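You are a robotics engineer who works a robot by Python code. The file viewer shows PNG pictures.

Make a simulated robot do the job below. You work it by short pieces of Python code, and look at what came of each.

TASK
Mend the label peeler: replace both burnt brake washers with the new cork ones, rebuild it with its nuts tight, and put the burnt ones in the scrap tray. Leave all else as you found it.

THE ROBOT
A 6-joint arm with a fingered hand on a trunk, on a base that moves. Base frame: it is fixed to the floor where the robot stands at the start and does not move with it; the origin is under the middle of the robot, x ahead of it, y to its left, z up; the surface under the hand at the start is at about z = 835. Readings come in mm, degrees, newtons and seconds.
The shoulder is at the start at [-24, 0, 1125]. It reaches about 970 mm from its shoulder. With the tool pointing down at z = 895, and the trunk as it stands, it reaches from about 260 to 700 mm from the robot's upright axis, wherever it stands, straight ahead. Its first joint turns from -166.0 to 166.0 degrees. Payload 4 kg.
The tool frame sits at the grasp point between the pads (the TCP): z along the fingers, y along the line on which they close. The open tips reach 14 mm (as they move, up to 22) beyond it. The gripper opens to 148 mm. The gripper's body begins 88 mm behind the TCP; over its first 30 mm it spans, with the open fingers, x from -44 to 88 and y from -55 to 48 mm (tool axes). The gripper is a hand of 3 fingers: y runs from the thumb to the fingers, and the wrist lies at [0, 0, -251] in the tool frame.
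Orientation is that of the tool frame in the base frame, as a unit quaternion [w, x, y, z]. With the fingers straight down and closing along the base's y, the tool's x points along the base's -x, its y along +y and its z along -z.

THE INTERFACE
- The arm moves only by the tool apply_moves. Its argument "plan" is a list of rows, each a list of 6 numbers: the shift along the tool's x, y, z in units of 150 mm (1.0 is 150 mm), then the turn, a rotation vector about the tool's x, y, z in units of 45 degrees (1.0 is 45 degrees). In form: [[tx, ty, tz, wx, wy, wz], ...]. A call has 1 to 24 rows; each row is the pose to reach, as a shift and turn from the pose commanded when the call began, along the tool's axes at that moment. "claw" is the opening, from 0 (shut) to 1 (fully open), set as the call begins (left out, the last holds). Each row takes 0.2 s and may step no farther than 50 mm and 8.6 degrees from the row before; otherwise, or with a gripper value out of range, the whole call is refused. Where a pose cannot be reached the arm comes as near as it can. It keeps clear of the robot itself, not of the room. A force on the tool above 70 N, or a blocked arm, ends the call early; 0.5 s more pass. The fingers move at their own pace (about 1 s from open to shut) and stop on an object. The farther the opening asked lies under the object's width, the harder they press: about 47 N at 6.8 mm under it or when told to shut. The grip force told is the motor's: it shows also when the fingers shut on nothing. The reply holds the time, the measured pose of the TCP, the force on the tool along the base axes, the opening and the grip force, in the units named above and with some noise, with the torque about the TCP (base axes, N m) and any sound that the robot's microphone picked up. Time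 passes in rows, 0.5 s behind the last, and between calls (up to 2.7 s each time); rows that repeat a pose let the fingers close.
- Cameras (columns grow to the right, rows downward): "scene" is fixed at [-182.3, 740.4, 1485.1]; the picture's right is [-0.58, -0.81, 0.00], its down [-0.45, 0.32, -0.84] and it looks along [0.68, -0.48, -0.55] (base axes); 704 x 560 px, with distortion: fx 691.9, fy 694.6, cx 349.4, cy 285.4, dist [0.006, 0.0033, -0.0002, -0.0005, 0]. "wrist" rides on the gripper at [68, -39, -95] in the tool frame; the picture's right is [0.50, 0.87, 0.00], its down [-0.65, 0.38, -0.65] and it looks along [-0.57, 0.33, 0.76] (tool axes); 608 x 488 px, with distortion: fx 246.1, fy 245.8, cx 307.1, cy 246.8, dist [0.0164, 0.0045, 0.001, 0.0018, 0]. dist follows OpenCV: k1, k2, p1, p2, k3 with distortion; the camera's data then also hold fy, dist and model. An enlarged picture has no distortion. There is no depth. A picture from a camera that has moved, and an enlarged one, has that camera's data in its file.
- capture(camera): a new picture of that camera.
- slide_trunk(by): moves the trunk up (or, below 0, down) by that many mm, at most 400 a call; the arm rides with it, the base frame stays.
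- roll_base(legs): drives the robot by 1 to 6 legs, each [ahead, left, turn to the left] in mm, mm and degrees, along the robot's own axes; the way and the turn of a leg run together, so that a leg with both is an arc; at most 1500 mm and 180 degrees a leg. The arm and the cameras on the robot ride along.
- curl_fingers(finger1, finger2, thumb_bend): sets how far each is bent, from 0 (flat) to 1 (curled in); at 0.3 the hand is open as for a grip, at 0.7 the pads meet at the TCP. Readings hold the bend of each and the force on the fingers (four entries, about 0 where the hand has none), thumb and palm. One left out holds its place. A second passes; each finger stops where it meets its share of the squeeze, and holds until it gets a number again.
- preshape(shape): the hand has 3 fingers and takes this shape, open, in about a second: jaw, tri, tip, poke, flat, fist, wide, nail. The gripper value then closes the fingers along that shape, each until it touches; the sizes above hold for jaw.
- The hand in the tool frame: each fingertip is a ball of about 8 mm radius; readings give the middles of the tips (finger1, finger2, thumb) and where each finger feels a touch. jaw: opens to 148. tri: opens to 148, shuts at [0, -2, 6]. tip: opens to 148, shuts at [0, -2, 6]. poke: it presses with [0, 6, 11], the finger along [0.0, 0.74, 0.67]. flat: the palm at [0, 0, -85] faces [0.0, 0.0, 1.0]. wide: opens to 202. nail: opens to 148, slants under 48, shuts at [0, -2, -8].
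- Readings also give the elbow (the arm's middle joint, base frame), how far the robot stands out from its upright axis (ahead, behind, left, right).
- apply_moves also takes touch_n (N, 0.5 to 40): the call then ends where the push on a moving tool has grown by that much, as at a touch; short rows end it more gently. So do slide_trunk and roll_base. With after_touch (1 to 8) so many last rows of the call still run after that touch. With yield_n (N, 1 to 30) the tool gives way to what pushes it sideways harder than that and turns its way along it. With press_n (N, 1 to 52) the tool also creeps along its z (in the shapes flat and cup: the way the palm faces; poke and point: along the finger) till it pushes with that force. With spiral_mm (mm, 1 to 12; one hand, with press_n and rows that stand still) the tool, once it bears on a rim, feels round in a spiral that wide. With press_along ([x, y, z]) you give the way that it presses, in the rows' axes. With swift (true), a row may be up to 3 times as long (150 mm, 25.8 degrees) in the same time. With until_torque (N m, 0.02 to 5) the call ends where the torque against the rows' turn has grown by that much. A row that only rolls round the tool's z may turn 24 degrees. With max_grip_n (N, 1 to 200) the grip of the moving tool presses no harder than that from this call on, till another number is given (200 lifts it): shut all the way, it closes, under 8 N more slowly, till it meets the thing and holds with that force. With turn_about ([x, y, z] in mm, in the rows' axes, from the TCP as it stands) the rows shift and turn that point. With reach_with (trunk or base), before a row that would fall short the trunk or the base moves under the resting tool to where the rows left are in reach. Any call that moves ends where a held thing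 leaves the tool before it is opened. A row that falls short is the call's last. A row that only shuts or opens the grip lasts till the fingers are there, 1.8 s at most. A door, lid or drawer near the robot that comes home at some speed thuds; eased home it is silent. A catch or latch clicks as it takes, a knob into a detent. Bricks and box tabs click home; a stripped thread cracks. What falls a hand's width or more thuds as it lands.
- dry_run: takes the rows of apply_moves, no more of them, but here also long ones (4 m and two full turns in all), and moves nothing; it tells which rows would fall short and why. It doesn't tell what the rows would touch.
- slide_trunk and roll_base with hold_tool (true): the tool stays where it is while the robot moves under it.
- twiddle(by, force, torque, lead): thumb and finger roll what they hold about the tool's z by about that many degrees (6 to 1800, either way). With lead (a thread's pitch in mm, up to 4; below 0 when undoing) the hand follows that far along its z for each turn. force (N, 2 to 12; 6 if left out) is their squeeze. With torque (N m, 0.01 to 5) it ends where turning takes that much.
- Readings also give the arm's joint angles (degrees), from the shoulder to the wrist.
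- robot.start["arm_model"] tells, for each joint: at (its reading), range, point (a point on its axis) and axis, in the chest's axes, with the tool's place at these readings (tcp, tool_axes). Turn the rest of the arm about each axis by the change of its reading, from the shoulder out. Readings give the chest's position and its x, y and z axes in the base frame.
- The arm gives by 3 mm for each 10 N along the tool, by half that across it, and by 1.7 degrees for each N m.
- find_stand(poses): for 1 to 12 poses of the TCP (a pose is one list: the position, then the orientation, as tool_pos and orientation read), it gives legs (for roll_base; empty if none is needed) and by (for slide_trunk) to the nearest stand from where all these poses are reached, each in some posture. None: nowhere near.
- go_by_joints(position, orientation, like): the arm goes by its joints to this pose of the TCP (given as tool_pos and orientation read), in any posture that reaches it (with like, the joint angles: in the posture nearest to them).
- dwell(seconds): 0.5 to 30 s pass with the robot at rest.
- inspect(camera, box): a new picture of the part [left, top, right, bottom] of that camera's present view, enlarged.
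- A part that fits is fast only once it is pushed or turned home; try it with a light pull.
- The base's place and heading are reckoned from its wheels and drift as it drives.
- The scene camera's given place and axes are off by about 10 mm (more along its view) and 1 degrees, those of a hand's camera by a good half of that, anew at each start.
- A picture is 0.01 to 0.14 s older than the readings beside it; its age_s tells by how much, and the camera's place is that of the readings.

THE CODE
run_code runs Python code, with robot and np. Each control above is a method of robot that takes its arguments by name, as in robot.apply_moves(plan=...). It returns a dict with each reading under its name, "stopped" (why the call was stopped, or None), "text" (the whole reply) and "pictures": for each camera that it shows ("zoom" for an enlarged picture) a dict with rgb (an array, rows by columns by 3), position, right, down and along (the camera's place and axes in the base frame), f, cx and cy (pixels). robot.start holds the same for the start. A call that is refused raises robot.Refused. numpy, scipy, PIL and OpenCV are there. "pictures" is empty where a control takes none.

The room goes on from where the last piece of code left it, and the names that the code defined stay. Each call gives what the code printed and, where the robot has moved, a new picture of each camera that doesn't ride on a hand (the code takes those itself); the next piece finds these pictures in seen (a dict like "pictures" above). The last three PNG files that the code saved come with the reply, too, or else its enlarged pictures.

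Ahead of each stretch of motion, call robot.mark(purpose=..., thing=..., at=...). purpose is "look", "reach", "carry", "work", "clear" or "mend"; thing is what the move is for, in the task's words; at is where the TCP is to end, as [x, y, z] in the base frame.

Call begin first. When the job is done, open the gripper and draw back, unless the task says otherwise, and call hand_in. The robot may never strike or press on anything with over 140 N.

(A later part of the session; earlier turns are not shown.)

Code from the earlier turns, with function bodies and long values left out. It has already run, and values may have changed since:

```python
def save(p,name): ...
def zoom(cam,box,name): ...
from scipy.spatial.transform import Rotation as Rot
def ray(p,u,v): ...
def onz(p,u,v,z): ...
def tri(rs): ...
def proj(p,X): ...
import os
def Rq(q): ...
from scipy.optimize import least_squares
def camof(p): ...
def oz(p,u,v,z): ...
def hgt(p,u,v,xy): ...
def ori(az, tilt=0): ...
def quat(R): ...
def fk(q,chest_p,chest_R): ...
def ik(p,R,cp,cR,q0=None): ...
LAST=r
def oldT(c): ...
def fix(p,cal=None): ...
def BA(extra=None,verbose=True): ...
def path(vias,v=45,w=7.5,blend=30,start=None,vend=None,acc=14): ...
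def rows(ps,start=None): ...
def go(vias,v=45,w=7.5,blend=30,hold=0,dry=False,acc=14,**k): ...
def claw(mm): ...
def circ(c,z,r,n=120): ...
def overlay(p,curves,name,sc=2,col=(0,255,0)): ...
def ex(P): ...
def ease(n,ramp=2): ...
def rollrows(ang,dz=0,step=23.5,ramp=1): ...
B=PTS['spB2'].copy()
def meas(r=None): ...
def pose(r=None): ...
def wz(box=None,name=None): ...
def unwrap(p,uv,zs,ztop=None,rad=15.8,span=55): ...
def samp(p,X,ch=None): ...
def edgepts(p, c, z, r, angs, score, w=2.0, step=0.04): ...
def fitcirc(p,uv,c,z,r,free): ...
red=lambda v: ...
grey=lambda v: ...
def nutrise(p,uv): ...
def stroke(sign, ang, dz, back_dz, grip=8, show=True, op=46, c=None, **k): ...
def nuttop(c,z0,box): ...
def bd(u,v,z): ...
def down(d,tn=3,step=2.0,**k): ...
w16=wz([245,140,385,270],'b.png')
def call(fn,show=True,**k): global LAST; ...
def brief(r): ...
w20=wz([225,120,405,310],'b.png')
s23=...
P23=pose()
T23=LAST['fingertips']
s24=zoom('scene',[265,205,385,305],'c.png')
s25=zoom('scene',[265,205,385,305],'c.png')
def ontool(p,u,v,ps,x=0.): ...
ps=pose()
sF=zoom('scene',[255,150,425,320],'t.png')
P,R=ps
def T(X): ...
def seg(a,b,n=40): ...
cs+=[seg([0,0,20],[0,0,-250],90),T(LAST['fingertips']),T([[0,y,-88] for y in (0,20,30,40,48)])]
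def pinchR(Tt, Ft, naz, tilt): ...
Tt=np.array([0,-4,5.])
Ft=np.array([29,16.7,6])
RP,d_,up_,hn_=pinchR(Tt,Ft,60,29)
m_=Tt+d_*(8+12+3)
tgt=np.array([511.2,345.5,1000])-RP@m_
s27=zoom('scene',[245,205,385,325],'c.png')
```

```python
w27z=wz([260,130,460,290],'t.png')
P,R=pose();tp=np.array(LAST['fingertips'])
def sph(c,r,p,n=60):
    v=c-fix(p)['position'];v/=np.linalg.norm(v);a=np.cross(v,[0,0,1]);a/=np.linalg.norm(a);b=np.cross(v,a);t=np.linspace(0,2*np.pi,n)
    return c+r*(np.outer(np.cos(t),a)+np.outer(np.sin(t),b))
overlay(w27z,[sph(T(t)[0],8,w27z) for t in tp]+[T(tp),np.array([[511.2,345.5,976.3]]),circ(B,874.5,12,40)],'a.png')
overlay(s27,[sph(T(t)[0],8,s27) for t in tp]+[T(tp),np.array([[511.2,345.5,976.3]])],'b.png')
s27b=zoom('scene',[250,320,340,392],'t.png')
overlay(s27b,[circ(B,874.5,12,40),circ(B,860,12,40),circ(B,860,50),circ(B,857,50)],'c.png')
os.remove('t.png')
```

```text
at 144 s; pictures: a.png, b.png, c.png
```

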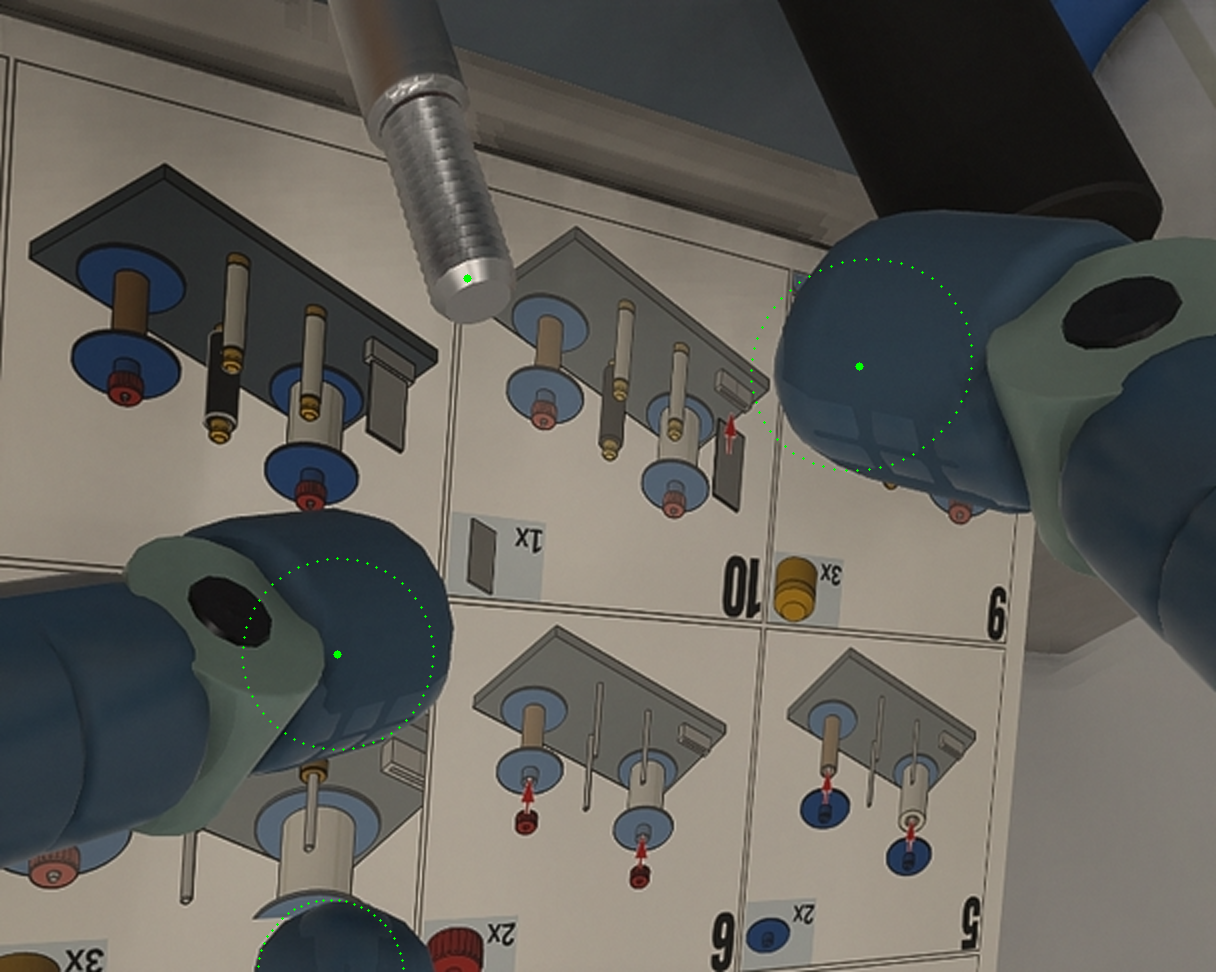

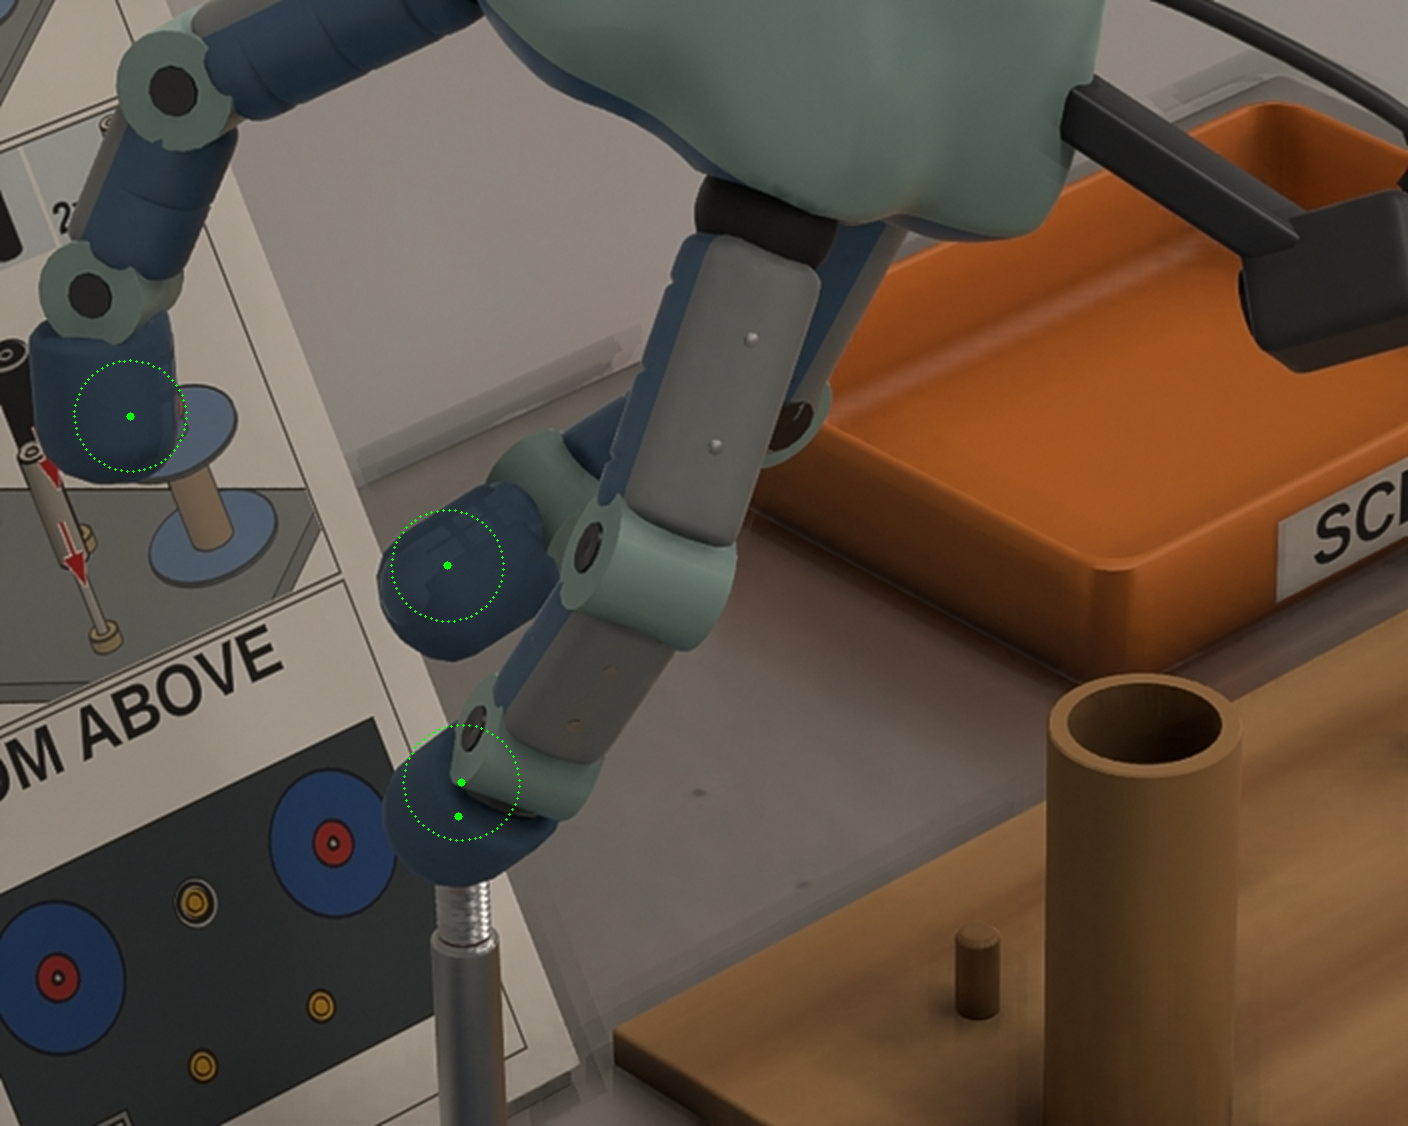

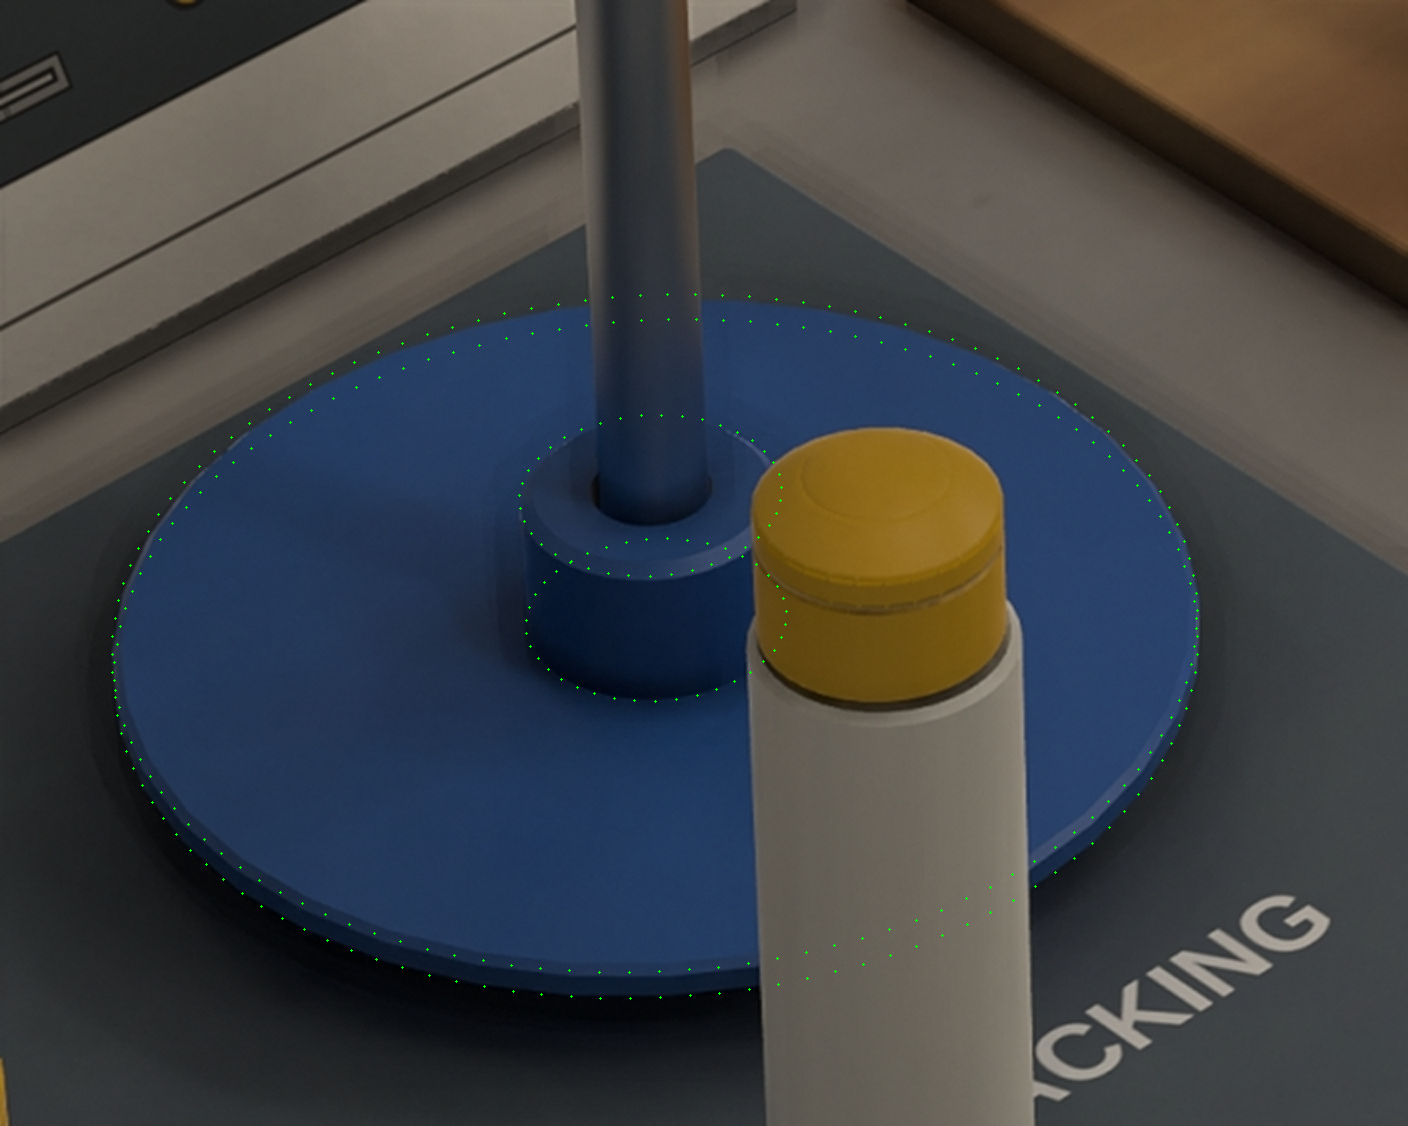

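```python
Ct=np.array([0.6,-3.1,2.1]);Cf=np.array([34.2,19.7,7.7])
RP,d_,up_,hn_=pinchR(Ct,Cf,60,27)
m_=Ct+d_*24
print('spindle at palm level',m_+up_*((-88-m_[2])/up_[2]),'top',m_+up_*107)
def tcp_for(X,R,m): return np.array(X,float)-R@m
robot.mark(purpose='reach',thing='lower flange of the backing reel',at=tcp_for([511.2,345.5,870],RP,m_).tolist())
v=[(tcp_for([511.2,345.5,988],RP,m_),RP,8,14),(tcp_for([511.2,345.5,892],RP,m_),RP)]
go(v,dry=True)
r=go(v,v=24,acc=8)
w28=wz([260,110,460,290],'t.png')
s28=zoom('scene',[230,260,380,390],'c.png')
overlay(w28,[circ(B,874,12,40),circ(B,860,12,40),circ(B,875,5.5,20)],'a.png');os.remove('t.png')
```

```text
spindle at palm level [  3.96  57.22 -88.  ] top [  3.78  57.76 -89.06]
8 every row is in reach
fingertips at the last pose, as now bent (base frame): [[491.0, 356.0, 894.0], [573.0, 363.0, 907.0], [532.0, 334.0, 895.0]]
t 146.0 pos [531.8 335.8 894.7] az 98.5 z [ 105.  460. -882.] F [0.3, 0.2, -0.3] T [0.01, 0.01, -0.01] gap 35.0 grip 0.1 stop 
   tips [[40.3, 22.7, 6.6], [-43.5, 24.7, 6.5], [-0.2, -5.7, 5.6]] bend [0.49, 0.47, 0.71] ff [0.1, 0.1, 0.1, 0.0, 0.1, 0.0] q [13.1, 37.6, 0.0, 96.9, 45.6, 43.6, -136.0]
   est [531.89 335.52 895.07] innov [-0.15  0.47 -0.62]
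at 146 s; pictures: scene, c.png, a.png
```

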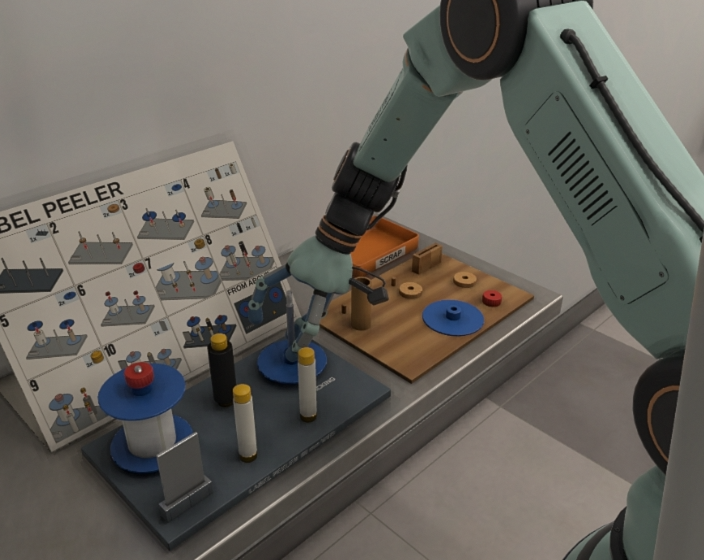

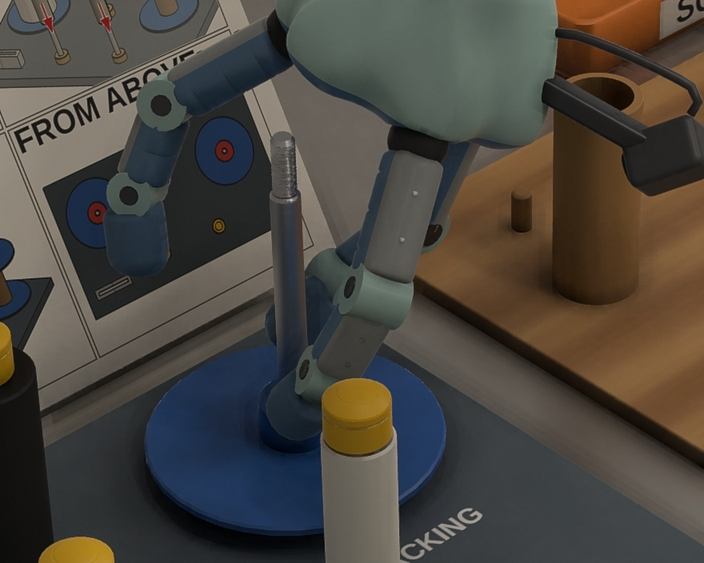

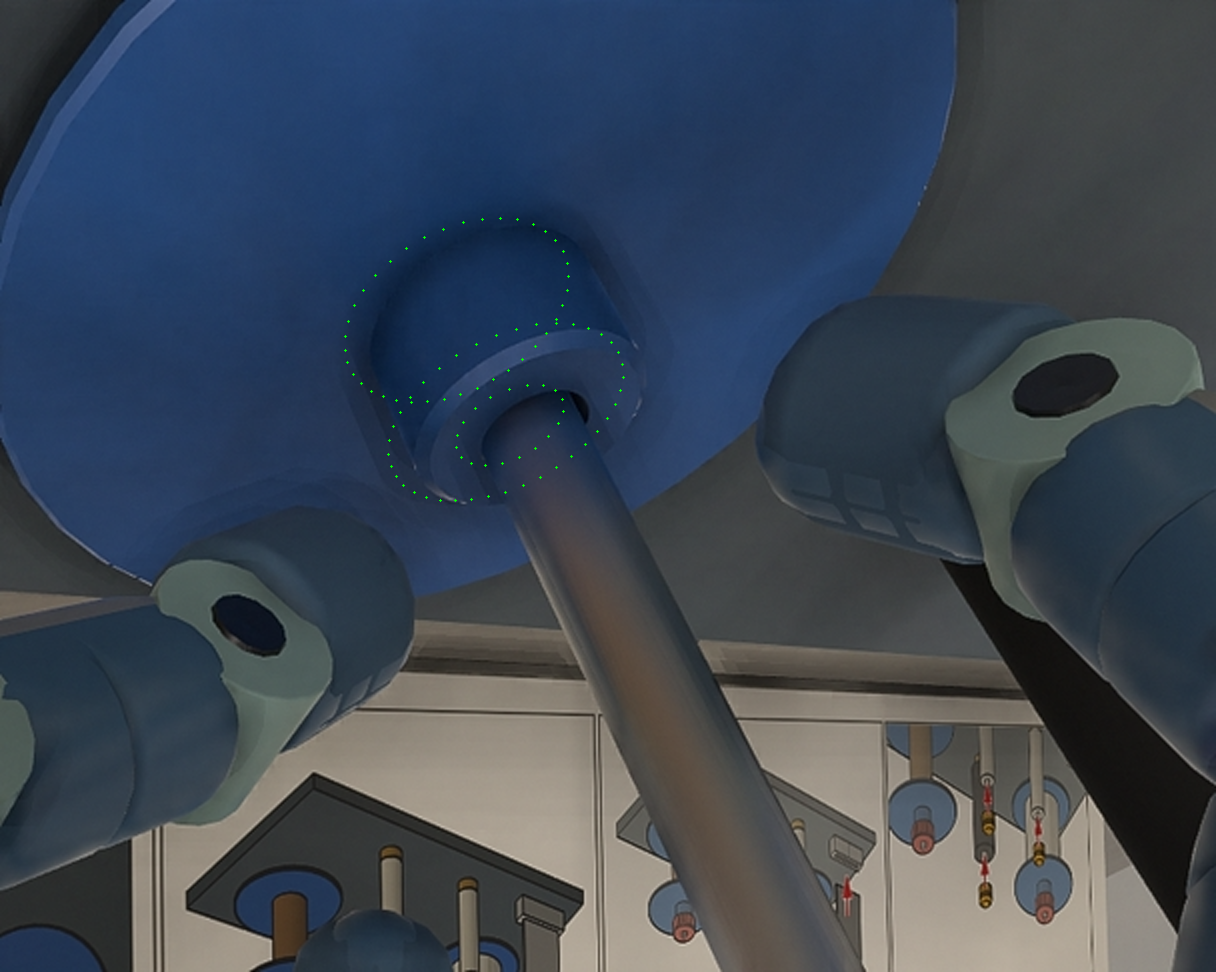

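```python
blue=lambda v:(v[:,2]-v[:,0])/(v.sum(1)+20)
def fitdisc(p,c,ztop,zbot,r,score,angs,free=(0,1,2),w=4,name=None,thr=.3):
    # silhouette of a level disc: near side from its lower edge, far side from its upper edge; returns the offset
    f=fix(p);c=np.array(c[:2],float);off=np.zeros(3);H,W_=p['rgb'].shape[:2]
    for it in range(2):
        pts=[];zs=[]
        for a in angs:
            u=np.array([np.cos(np.radians(a)),np.sin(np.radians(a))]);X=c+off[:2]+r*u
            z=zbot if (f['position'][:2]-X)@u>0 else ztop
            e=edgepts(p,c+off[:2],z+off[2],r,[a],score,w=w if it==0 else 1.5)[0]
            if 4<e[0]<W_-4 and 4<e[1]<H-4: pts.append(e);zs.append(z)
        pts=np.array(pts);zs=np.array(zs);k=pts[:,2]>thr*np.percentile(pts[:,2],70);pts=pts[k];zs=zs[k]
        D=np.array([ray(f,u,v)[1] for u,v in pts[:,:2]]);o=f['position'];fr=list(free)
        def res(y):
            x=off.copy();x[fr]=y;X=o+D*((zs+x[2]-o[2])/D[:,2])[:,None];return np.hypot(X[:,0]-c[0]-x[0],X[:,1]-c[1]-x[1])-r
        s=least_squares(res,off[fr],loss='cauchy',f_scale=.25);off[fr]=s.x
    if name:
        overlay(p,[circ(c+off[:2],ztop+off[2],r),circ(c+off[:2],zbot+off[2],r)],name,sc=1)
    return off,round(float(np.median(abs(res(s.x)))),2),len(pts)
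w28f=wz([230,90,450,266])
print(fitdisc(w28f,[511.2,345.5],859.3,857.3,49.85,blue,np.arange(0,360,3.),name='a.png'))
print('scene',fitdisc(s27b,[511.2,345.5],859.3,857.3,49.85,blue,np.arange(0,360,3.),free=(0,1)))
print('straight',fitdisc(w20,[511.2,345.5],859.3,857.3,49.85,blue,np.arange(0,360,3.),name='b.png'))
print('w16',fitdisc(w16,[511.2,345.5],943,941,49.85,blue,np.arange(0,360,3.)))
```

```text
(array([-0.96,  2.07,  1.01]), 0.11, 67)
scene (array([-0.44,  0.19,  0.  ]), 0.24, 105)
straight (array([-1.85,  0.46,  2.68]), 0.07, 59)
w16 (array([-0.16,  1.07, -2.09]), 0.07, 59)
at 146 s; pictures: a.png, b.png
```

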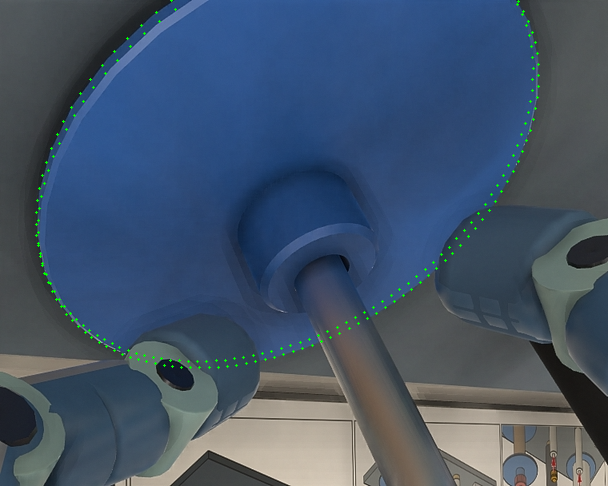

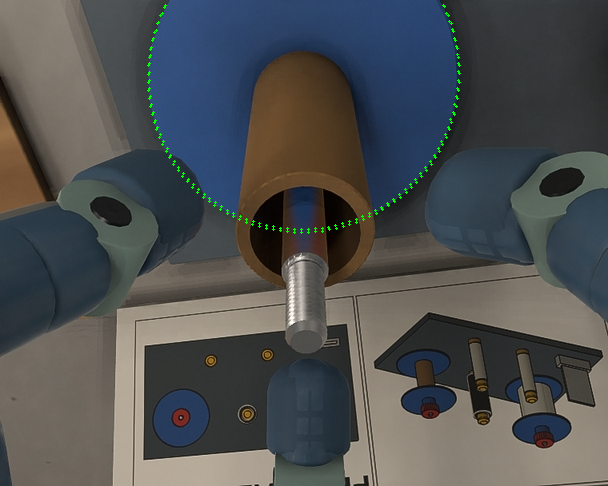

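```python
Ct=np.array([-0.2,-8,8.9]);Cf=np.array([31.4,18.1,8.0])
RP,d_,up_,hn_=pinchR(Ct,Cf,60,30)
m_=Ct+d_*23.5
print('spindle at palm level',m_+up_*((-88-m_[2])/up_[2]),'top',m_+up_*107)
Bt=np.array([510.5,347.5])
r=go([(tcp_for([*Bt,884],RP,m_),RP,2,8),(tcp_for([*Bt,867],RP,m_),RP,0,3)],v=8,w=3.5,touch_n=2.5)
P,R=pose();print('pinch centre',P+R@m_)
w29=wz([260,130,460,290],'a.png')
s29=zoom('scene',[230,270,380,390],'c.png')
```

```text
spindle at palm level [-19.16  48.53 -88.  ] top [-17.72  46.92 -84.26]
t 148.4 pos [527.3 336.4 882.3] az 103.0 z [ 271.  420. -866.] F [-0.6, 0.0, 1.2] T [0.01, 0.03, -0.03] gap 36.0 grip 0.3 stop stopped in row 9: the force on the tool changed by as much as was asked; the commanded pos
   tips [[41.0, 22.6, 6.5], [-43.5, 24.7, 6.5], [-0.8, -6.6, 6.3]] bend [0.49, 0.47, 0.7] ff [1.1, 0.1, 0.0, 0.0, 0.1, 0.0] q [12.0, 34.6, 0.0, 107.4, 63.9, 30.7, -158.6]
   >> touch: [[45.1, 19.8, 16.5], -, -]
   est [527.3 336.4 882.3] innov None
pinch centre [511.29 344.79 871.67]
at 148 s; pictures: scene, a.png, c.png
```

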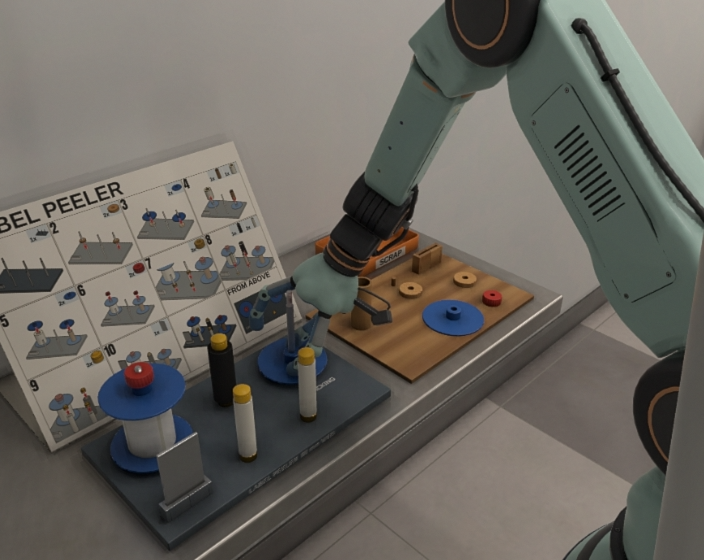

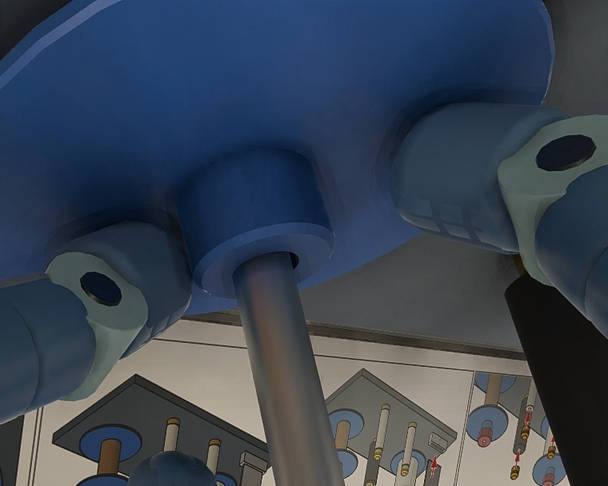

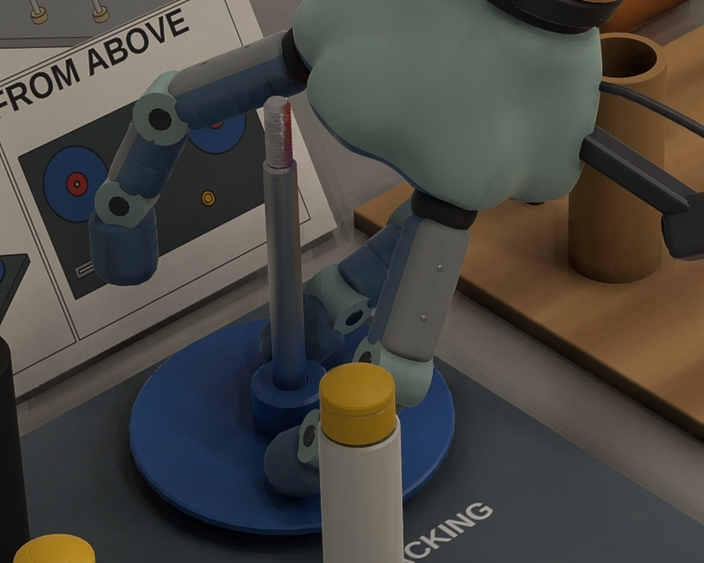

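```python
def rel_pinch(X):
    P,R=pose();x=R.T@(np.array(X)-P)-Ct;return np.array([x@d_,x@hn_,x@up_])
w29f=wz([230,90,450,266])
off,_,_=fitdisc(w29f,[511.2,345.5],859.3,857.3,49.85,blue,np.arange(0,360,3.),name='a.png');print(off)
print(rel_pinch(np.array([511.2,345.5,871])+off))
X=oz(w29,265,260,875+1);print(X,rel_pinch(X))
overlay(w29,[circ(X,875,12,40),circ(X,861,12,40),circ(X,876,5.5,20),sph(pose()[0]+pose()[1]@Ct,8.5,w29)],'b.png')
```

```text
[0.97 0.41 1.06]
[23.3   1.41  0.39]
[511.09 345.45 876.  ] [24.    0.47  4.33]
at 148 s; pictures: a.png, b.png
```

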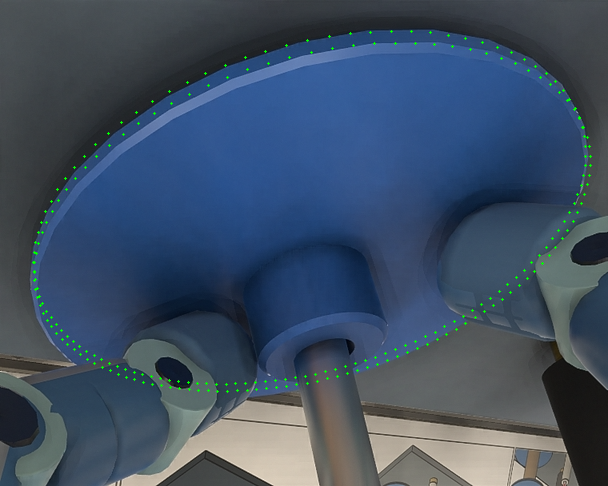

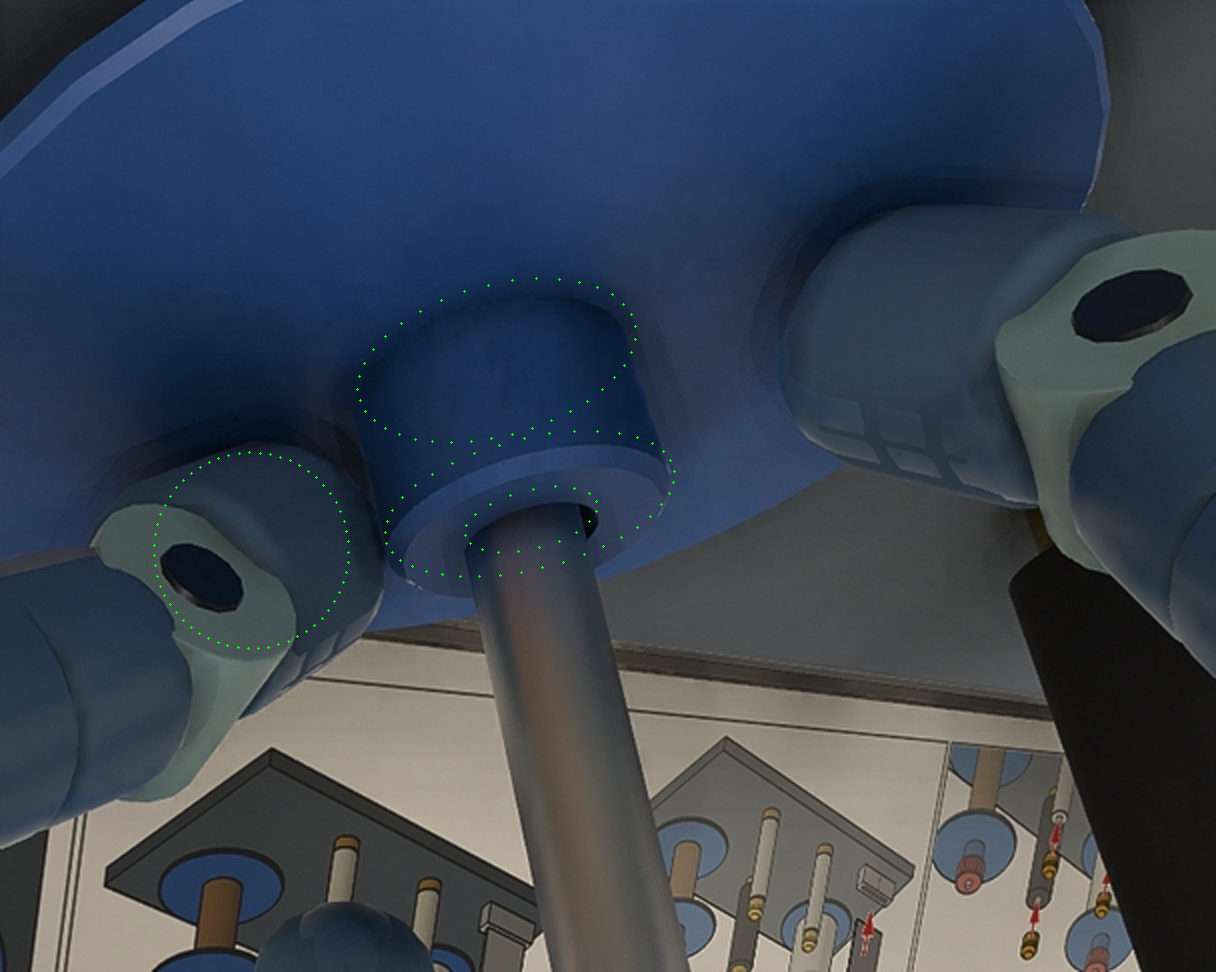

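```python
def nudge(dt,hold=1,**k):
    row=[float(x) for x in np.array(dt)/150]+[0,0,0]
    return call('apply_moves',plan=[[x*.6 for x in row]]+[row]*hold,**k)
r=nudge(d_*2.3+hn_*1.5+up_*0.7)
r=call('curl_fingers',finger1=0.68)
w30=wz([260,130,460,290],'a.png')
```

```text
t 149.3 pos [525.4 339.8 883.2] az 103.2 z [ 273.  421. -865.] F [-0.2, 0.2, 0.5] T [0.04, 0.04, 0.0] gap 34.6 grip 0.1 stop 
   tips [[39.1, 24.2, 6.0], [-43.5, 24.7, 6.5], [-0.8, -6.6, 6.3]] bend [0.49, 0.47, 0.7] ff [0.3, 0.1, 0.0, 0.0, 0.3, 0.0] q [11.6, 34.5, 0.0, 107.6, 64.1, 30.5, -158.7]
   est [525.8  339.23 883.08] innov [-0.67  0.94  0.2 ]
t 150.4 pos [525.3 339.8 883.6] az 103.1 z [ 271.  419. -867.] F [0.3, -0.5, 1.7] T [0.07, 0.07, 0.02] gap 32.0 grip 1.3 stop 
   tips [[37.1, 22.0, 7.4], [-43.5, 24.7, 6.5], [-0.1, -6.7, 4.3]] bend [0.51, 0.47, 0.71] ff [1.8, 0.1, 0.0, 0.0, 0.7, 0.0] q [11.7, 34.4, 0.0, 107.5, 64.1, 30.5, -158.5]
   >> mean force: [0.34, -0.13, 0.77]
   >> touch: [[40.1, 18.2, 16.8], -, [7.8, -3.7, 4.3]]
   est [525.6  339.46 883.29] innov [-0.5   0.57  0.52]
at 150 s; pictures: scene, a.png
```

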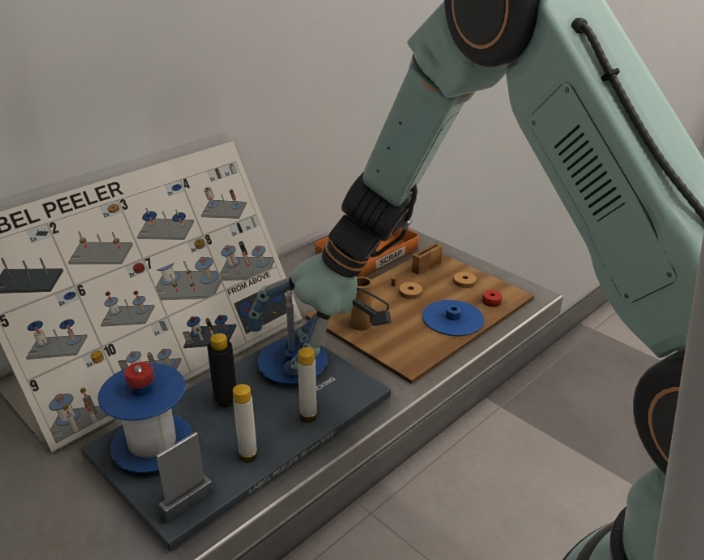

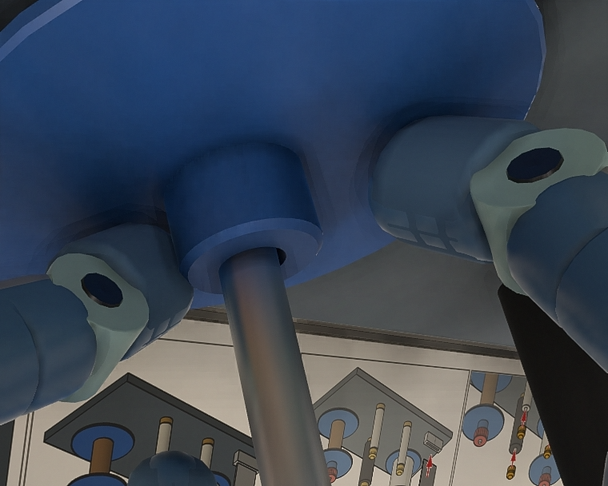

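```python
def rot_about(axis_t,deg,pivot_t,shift_t=(0,0,0),n=2,hold=0,**k):
    pl=[]
    for i in range(n):
        s=(i+1)/n;rv=np.array(axis_t)*deg*s;Q=Rot.from_rotvec(np.radians(rv)).as_matrix()
        t=np.array(pivot_t)-Q@pivot_t+np.array(shift_t)*s;pl.append([float(x) for x in np.r_[t/150,rv/45]])
    return call('apply_moves',plan=pl+[pl[-1]]*hold,**k)
ax=np.cross(d_,up_)
r=rot_about(ax,3.5,Ct+d_*8,hold=5)
w31=wz([260,130,460,290],'a.png')
```

```text
t 151.6 pos [526.5 341.4 881.6] az 101.8 z [ 223.  444. -868.] F [-0.4, -0.6, 1.6] T [0.03, -0.02, -0.02] gap 30.7 grip 0.1 stop stopped in row 4: the held thing left the tool; the commanded pose is now the measured one
   tips [[36.1, 19.9, 7.3], [-43.5, 24.7, 6.5], [-0.4, -7.2, 4.9]] bend [0.51, 0.47, 0.7] ff [0.2, 0.1, 0.0, 0.0, 0.3, 0.1] q [12.3, 35.8, 0.0, 104.8, 59.0, 34.2, -152.4]
   >> mean force: [-0.24, 0.13, 1.9]
   est [526.5 341.4 881.6] innov None
at 152 s; pictures: scene, a.png
```

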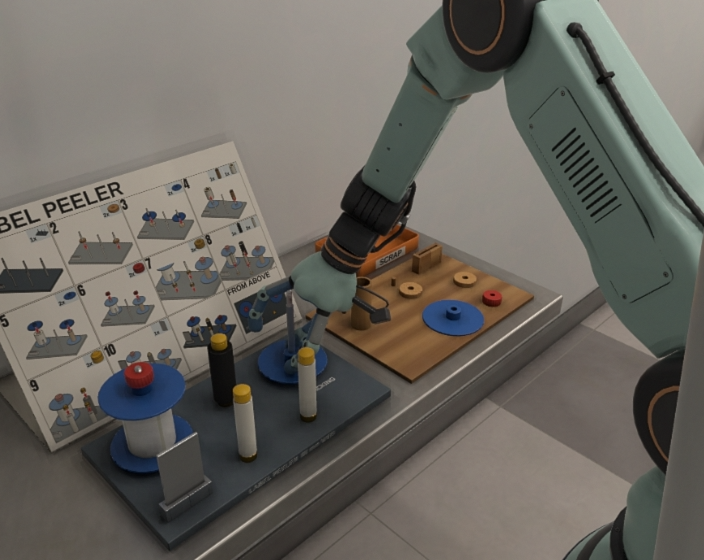

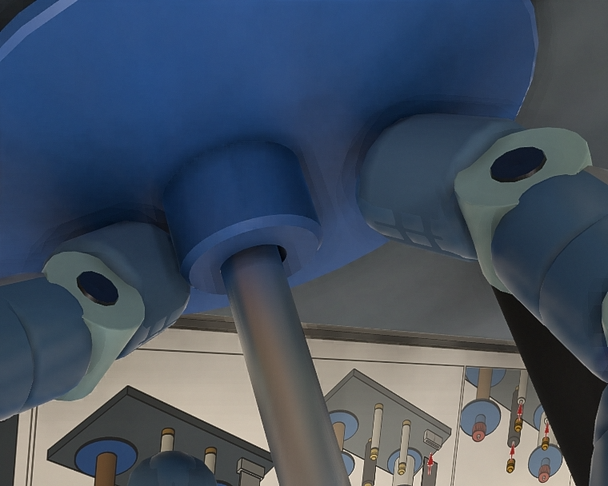

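```python
r=call('curl_fingers',finger1=0.68)
w32=wz([260,130,460,290],'a.png')
```

```text
t 152.6 pos [526.3 341.3 881.9] az 102.1 z [ 222.  444. -868.] F [-0.5, -0.1, 0.6] T [-0.01, 0.07, 0.02] gap 27.3 grip 0.7 stop 
   tips [[33.1, 20.7, 9.0], [-43.5, 24.7, 6.5], [0.0, -6.4, 4.8]] bend [0.53, 0.47, 0.71] ff [0.9, 0.1, 0.0, 0.0, 0.4, 0.1] q [12.3, 35.7, 0.0, 104.8, 59.0, 34.2, -152.4]
   >> mean force: [0.03, -0.06, 0.61]
   >> touch: [[35.4, 15.8, 17.7], -, [7.2, -2.6, 4.5]]
   est [526.42 341.36 881.72] innov [-0.2 -0.1  0.3]
at 153 s; pictures: scene, a.png
```

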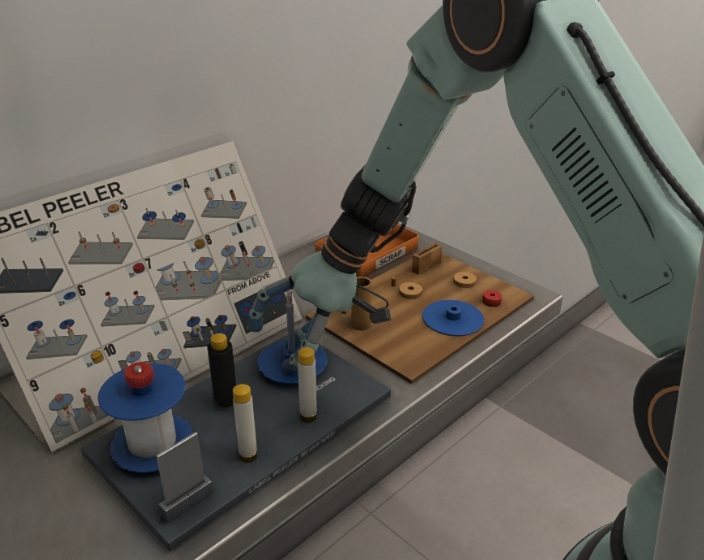

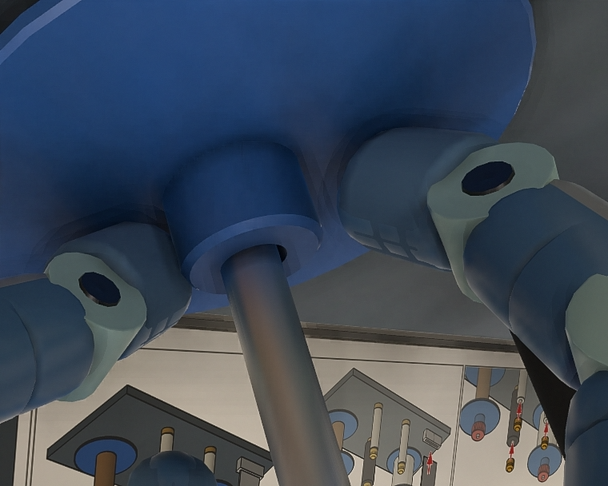

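```python
r=nudge(up_*0.8,hold=5)
w33=wz([260,130,460,290],'a.png')
```

```text
t 153.6 pos [526.3 341.3 882. ] az 102.0 z [ 224.  446. -867.] F [0.8, 0.4, 0.1] T [0.02, 0.02, -0.03] gap 27.0 grip 0.5 stop stopped in row 4: the held thing left the tool; the commanded pose is now the measured one
   tips [[31.9, 20.6, 9.3], [-43.5, 24.7, 6.5], [0.0, -6.6, 4.8]] bend [0.53, 0.47, 0.71] ff [0.4, 0.0, 0.0, 0.0, 0.4, 0.0] q [12.3, 35.7, 0.0, 104.8, 59.0, 34.2, -152.4]
   >> mean force: [0.08, -0.31, 1.76]
   >> touch: [[36.1, 16.1, 19.2], -, [7.0, -3.9, 5.3]]
   est [526.3 341.3 882. ] innov None
at 154 s; pictures: scene, a.png
```

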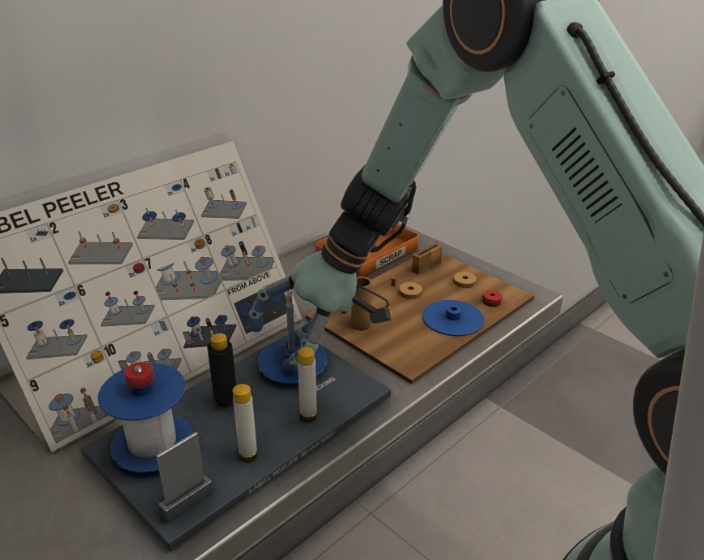

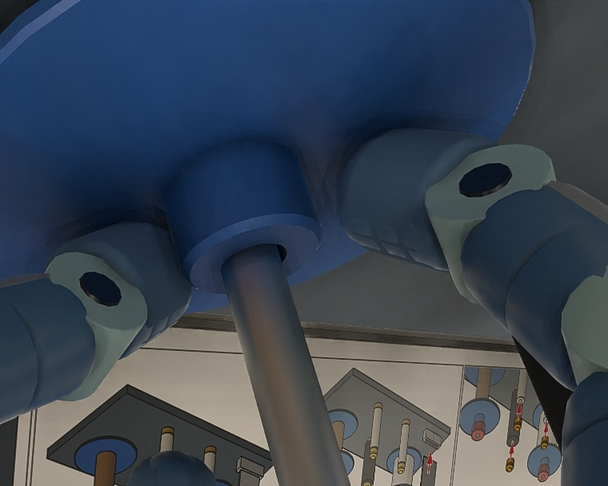

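```python
r=call('curl_fingers',finger1=0.59)
w34=wz([260,130,460,290],'a.png')
```

```text
t 154.9 pos [526.3 341.4 881.8] az 102.0 z [ 224.  446. -867.] F [-0.2, 0.1, -0.1] T [0.01, -0.01, 0.0] gap 20.1 grip 1.4 stop 
   tips [[25.7, 16.8, 8.2], [-43.5, 24.7, 6.5], [-0.2, -6.4, 4.7]] bend [0.57, 0.47, 0.7] ff [1.3, 0.1, 0.0, 0.0, 1.2, 0.1] q [12.3, 35.7, 0.0, 104.9, 59.1, 34.2, -152.5]
   >> mean force: [0.09, 0.12, 0.07]
   >> touch: [[23.3, 11.7, 6.4], -, [6.2, -3.9, 2.7]]
   est [526.3  341.34 881.92] innov [ 0.   0.1 -0.2]
at 155 s; pictures: scene, a.png
```

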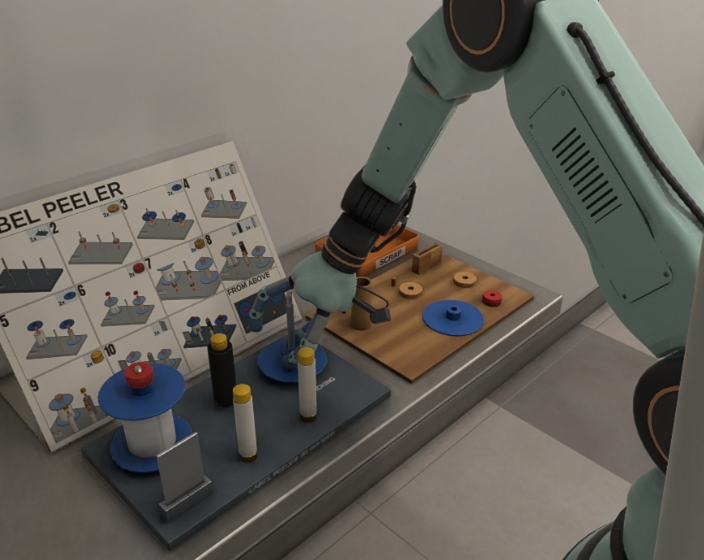

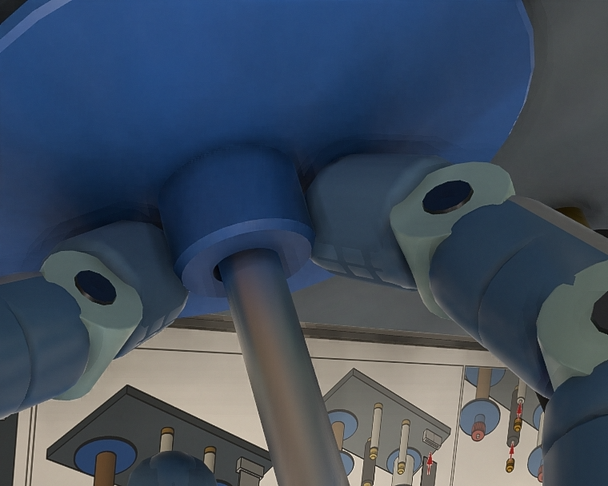

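```python
r=call('curl_fingers',finger1=0.64)
w35=wz([260,130,460,290],'a.png')
```

```text
t 155.8 pos [526.2 341.8 881.8] az 102.0 z [ 224.  446. -867.] F [-0.4, 2.2, 0.3] T [-0.01, -0.02, 0.0] gap 20.2 grip 1.9 stop 
   tips [[25.7, 15.7, 7.5], [-43.5, 24.7, 6.5], [0.4, -7.2, 4.9]] bend [0.57, 0.47, 0.69] ff [1.9, 0.0, 0.0, 0.0, 1.0, 0.1] q [12.3, 35.7, 0.0, 104.9, 59.1, 34.1, -152.5]
   >> mean force: [-0.33, 0.84, -0.03]
   >> touch: [[22.3, 9.9, 6.1], -, [6.2, -4.9, 4.0]]
   est [526.26 341.52 881.87] innov [-0.1   0.46 -0.12]
at 156 s; pictures: scene, a.png
```

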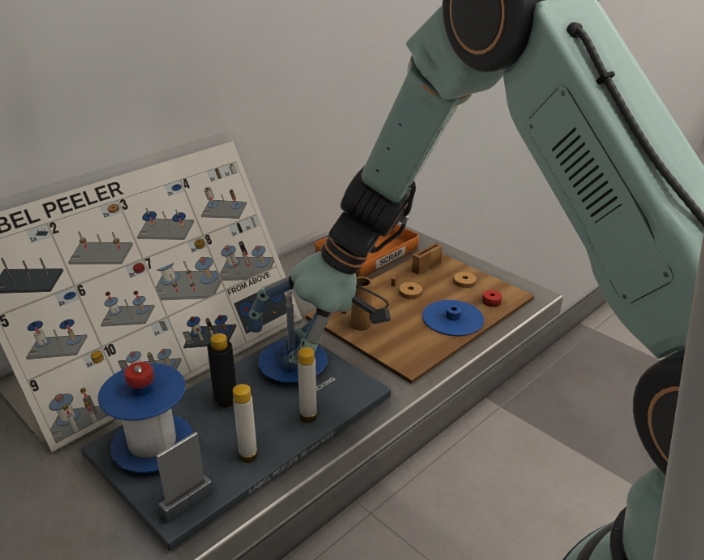

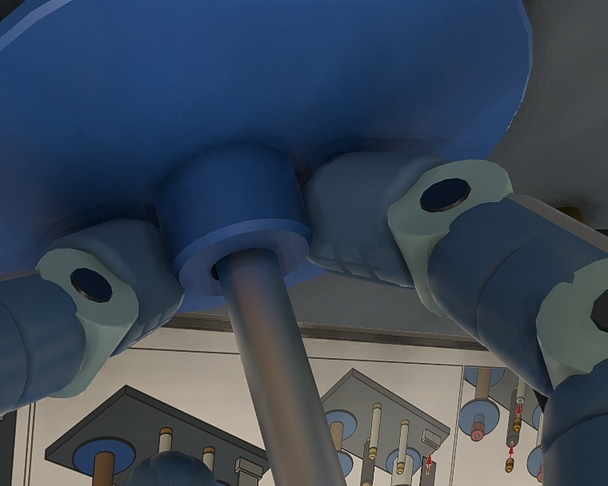

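```python
LF=bd(58,56,0);print(LF)
robot.mark(purpose='carry',thing='lower flange of the backing reel',at=[float(LF[0]+15),float(LF[1]-4),866])
P,R=pose();dw=R@d_;dw[2]=0
r=go([(P+dw*0.8+[0,0,2],None,0,2),(P+dw*0.8+[0,0,22],None)],v=6,acc=3,max_grip_n=8)
w36=wz([230,110,470,302],'a.png')
s36=zoom('scene',[230,270,380,390],'c.png')
```

```text
[457.58 168.89   0.  ]
t 157.4 pos [525.8 340.9 905.2] az 102.0 z [ 224.  444. -867.] F [0.9, 0.3, 0.0] T [0.01, -0.04, 0.0] gap 18.9 grip 1.7 stop 
   tips [[25.7, 15.7, 7.5], [-43.5, 24.7, 6.5], [0.3, -5.6, 5.7]] bend [0.57, 0.47, 0.7] ff [2.0, 0.0, 0.1, 0.0, 2.0, 0.1] q [12.3, 33.0, 0.0, 105.2, 56.3, 35.3, -149.1]
   >> touch: [[22.7, 10.6, 6.6], -, [6.5, -4.1, 3.5]]
   est [525.73 341.21 904.8 ] innov [ 0.23 -1.03  1.33]
at 157 s; pictures: scene, a.png, c.png
```

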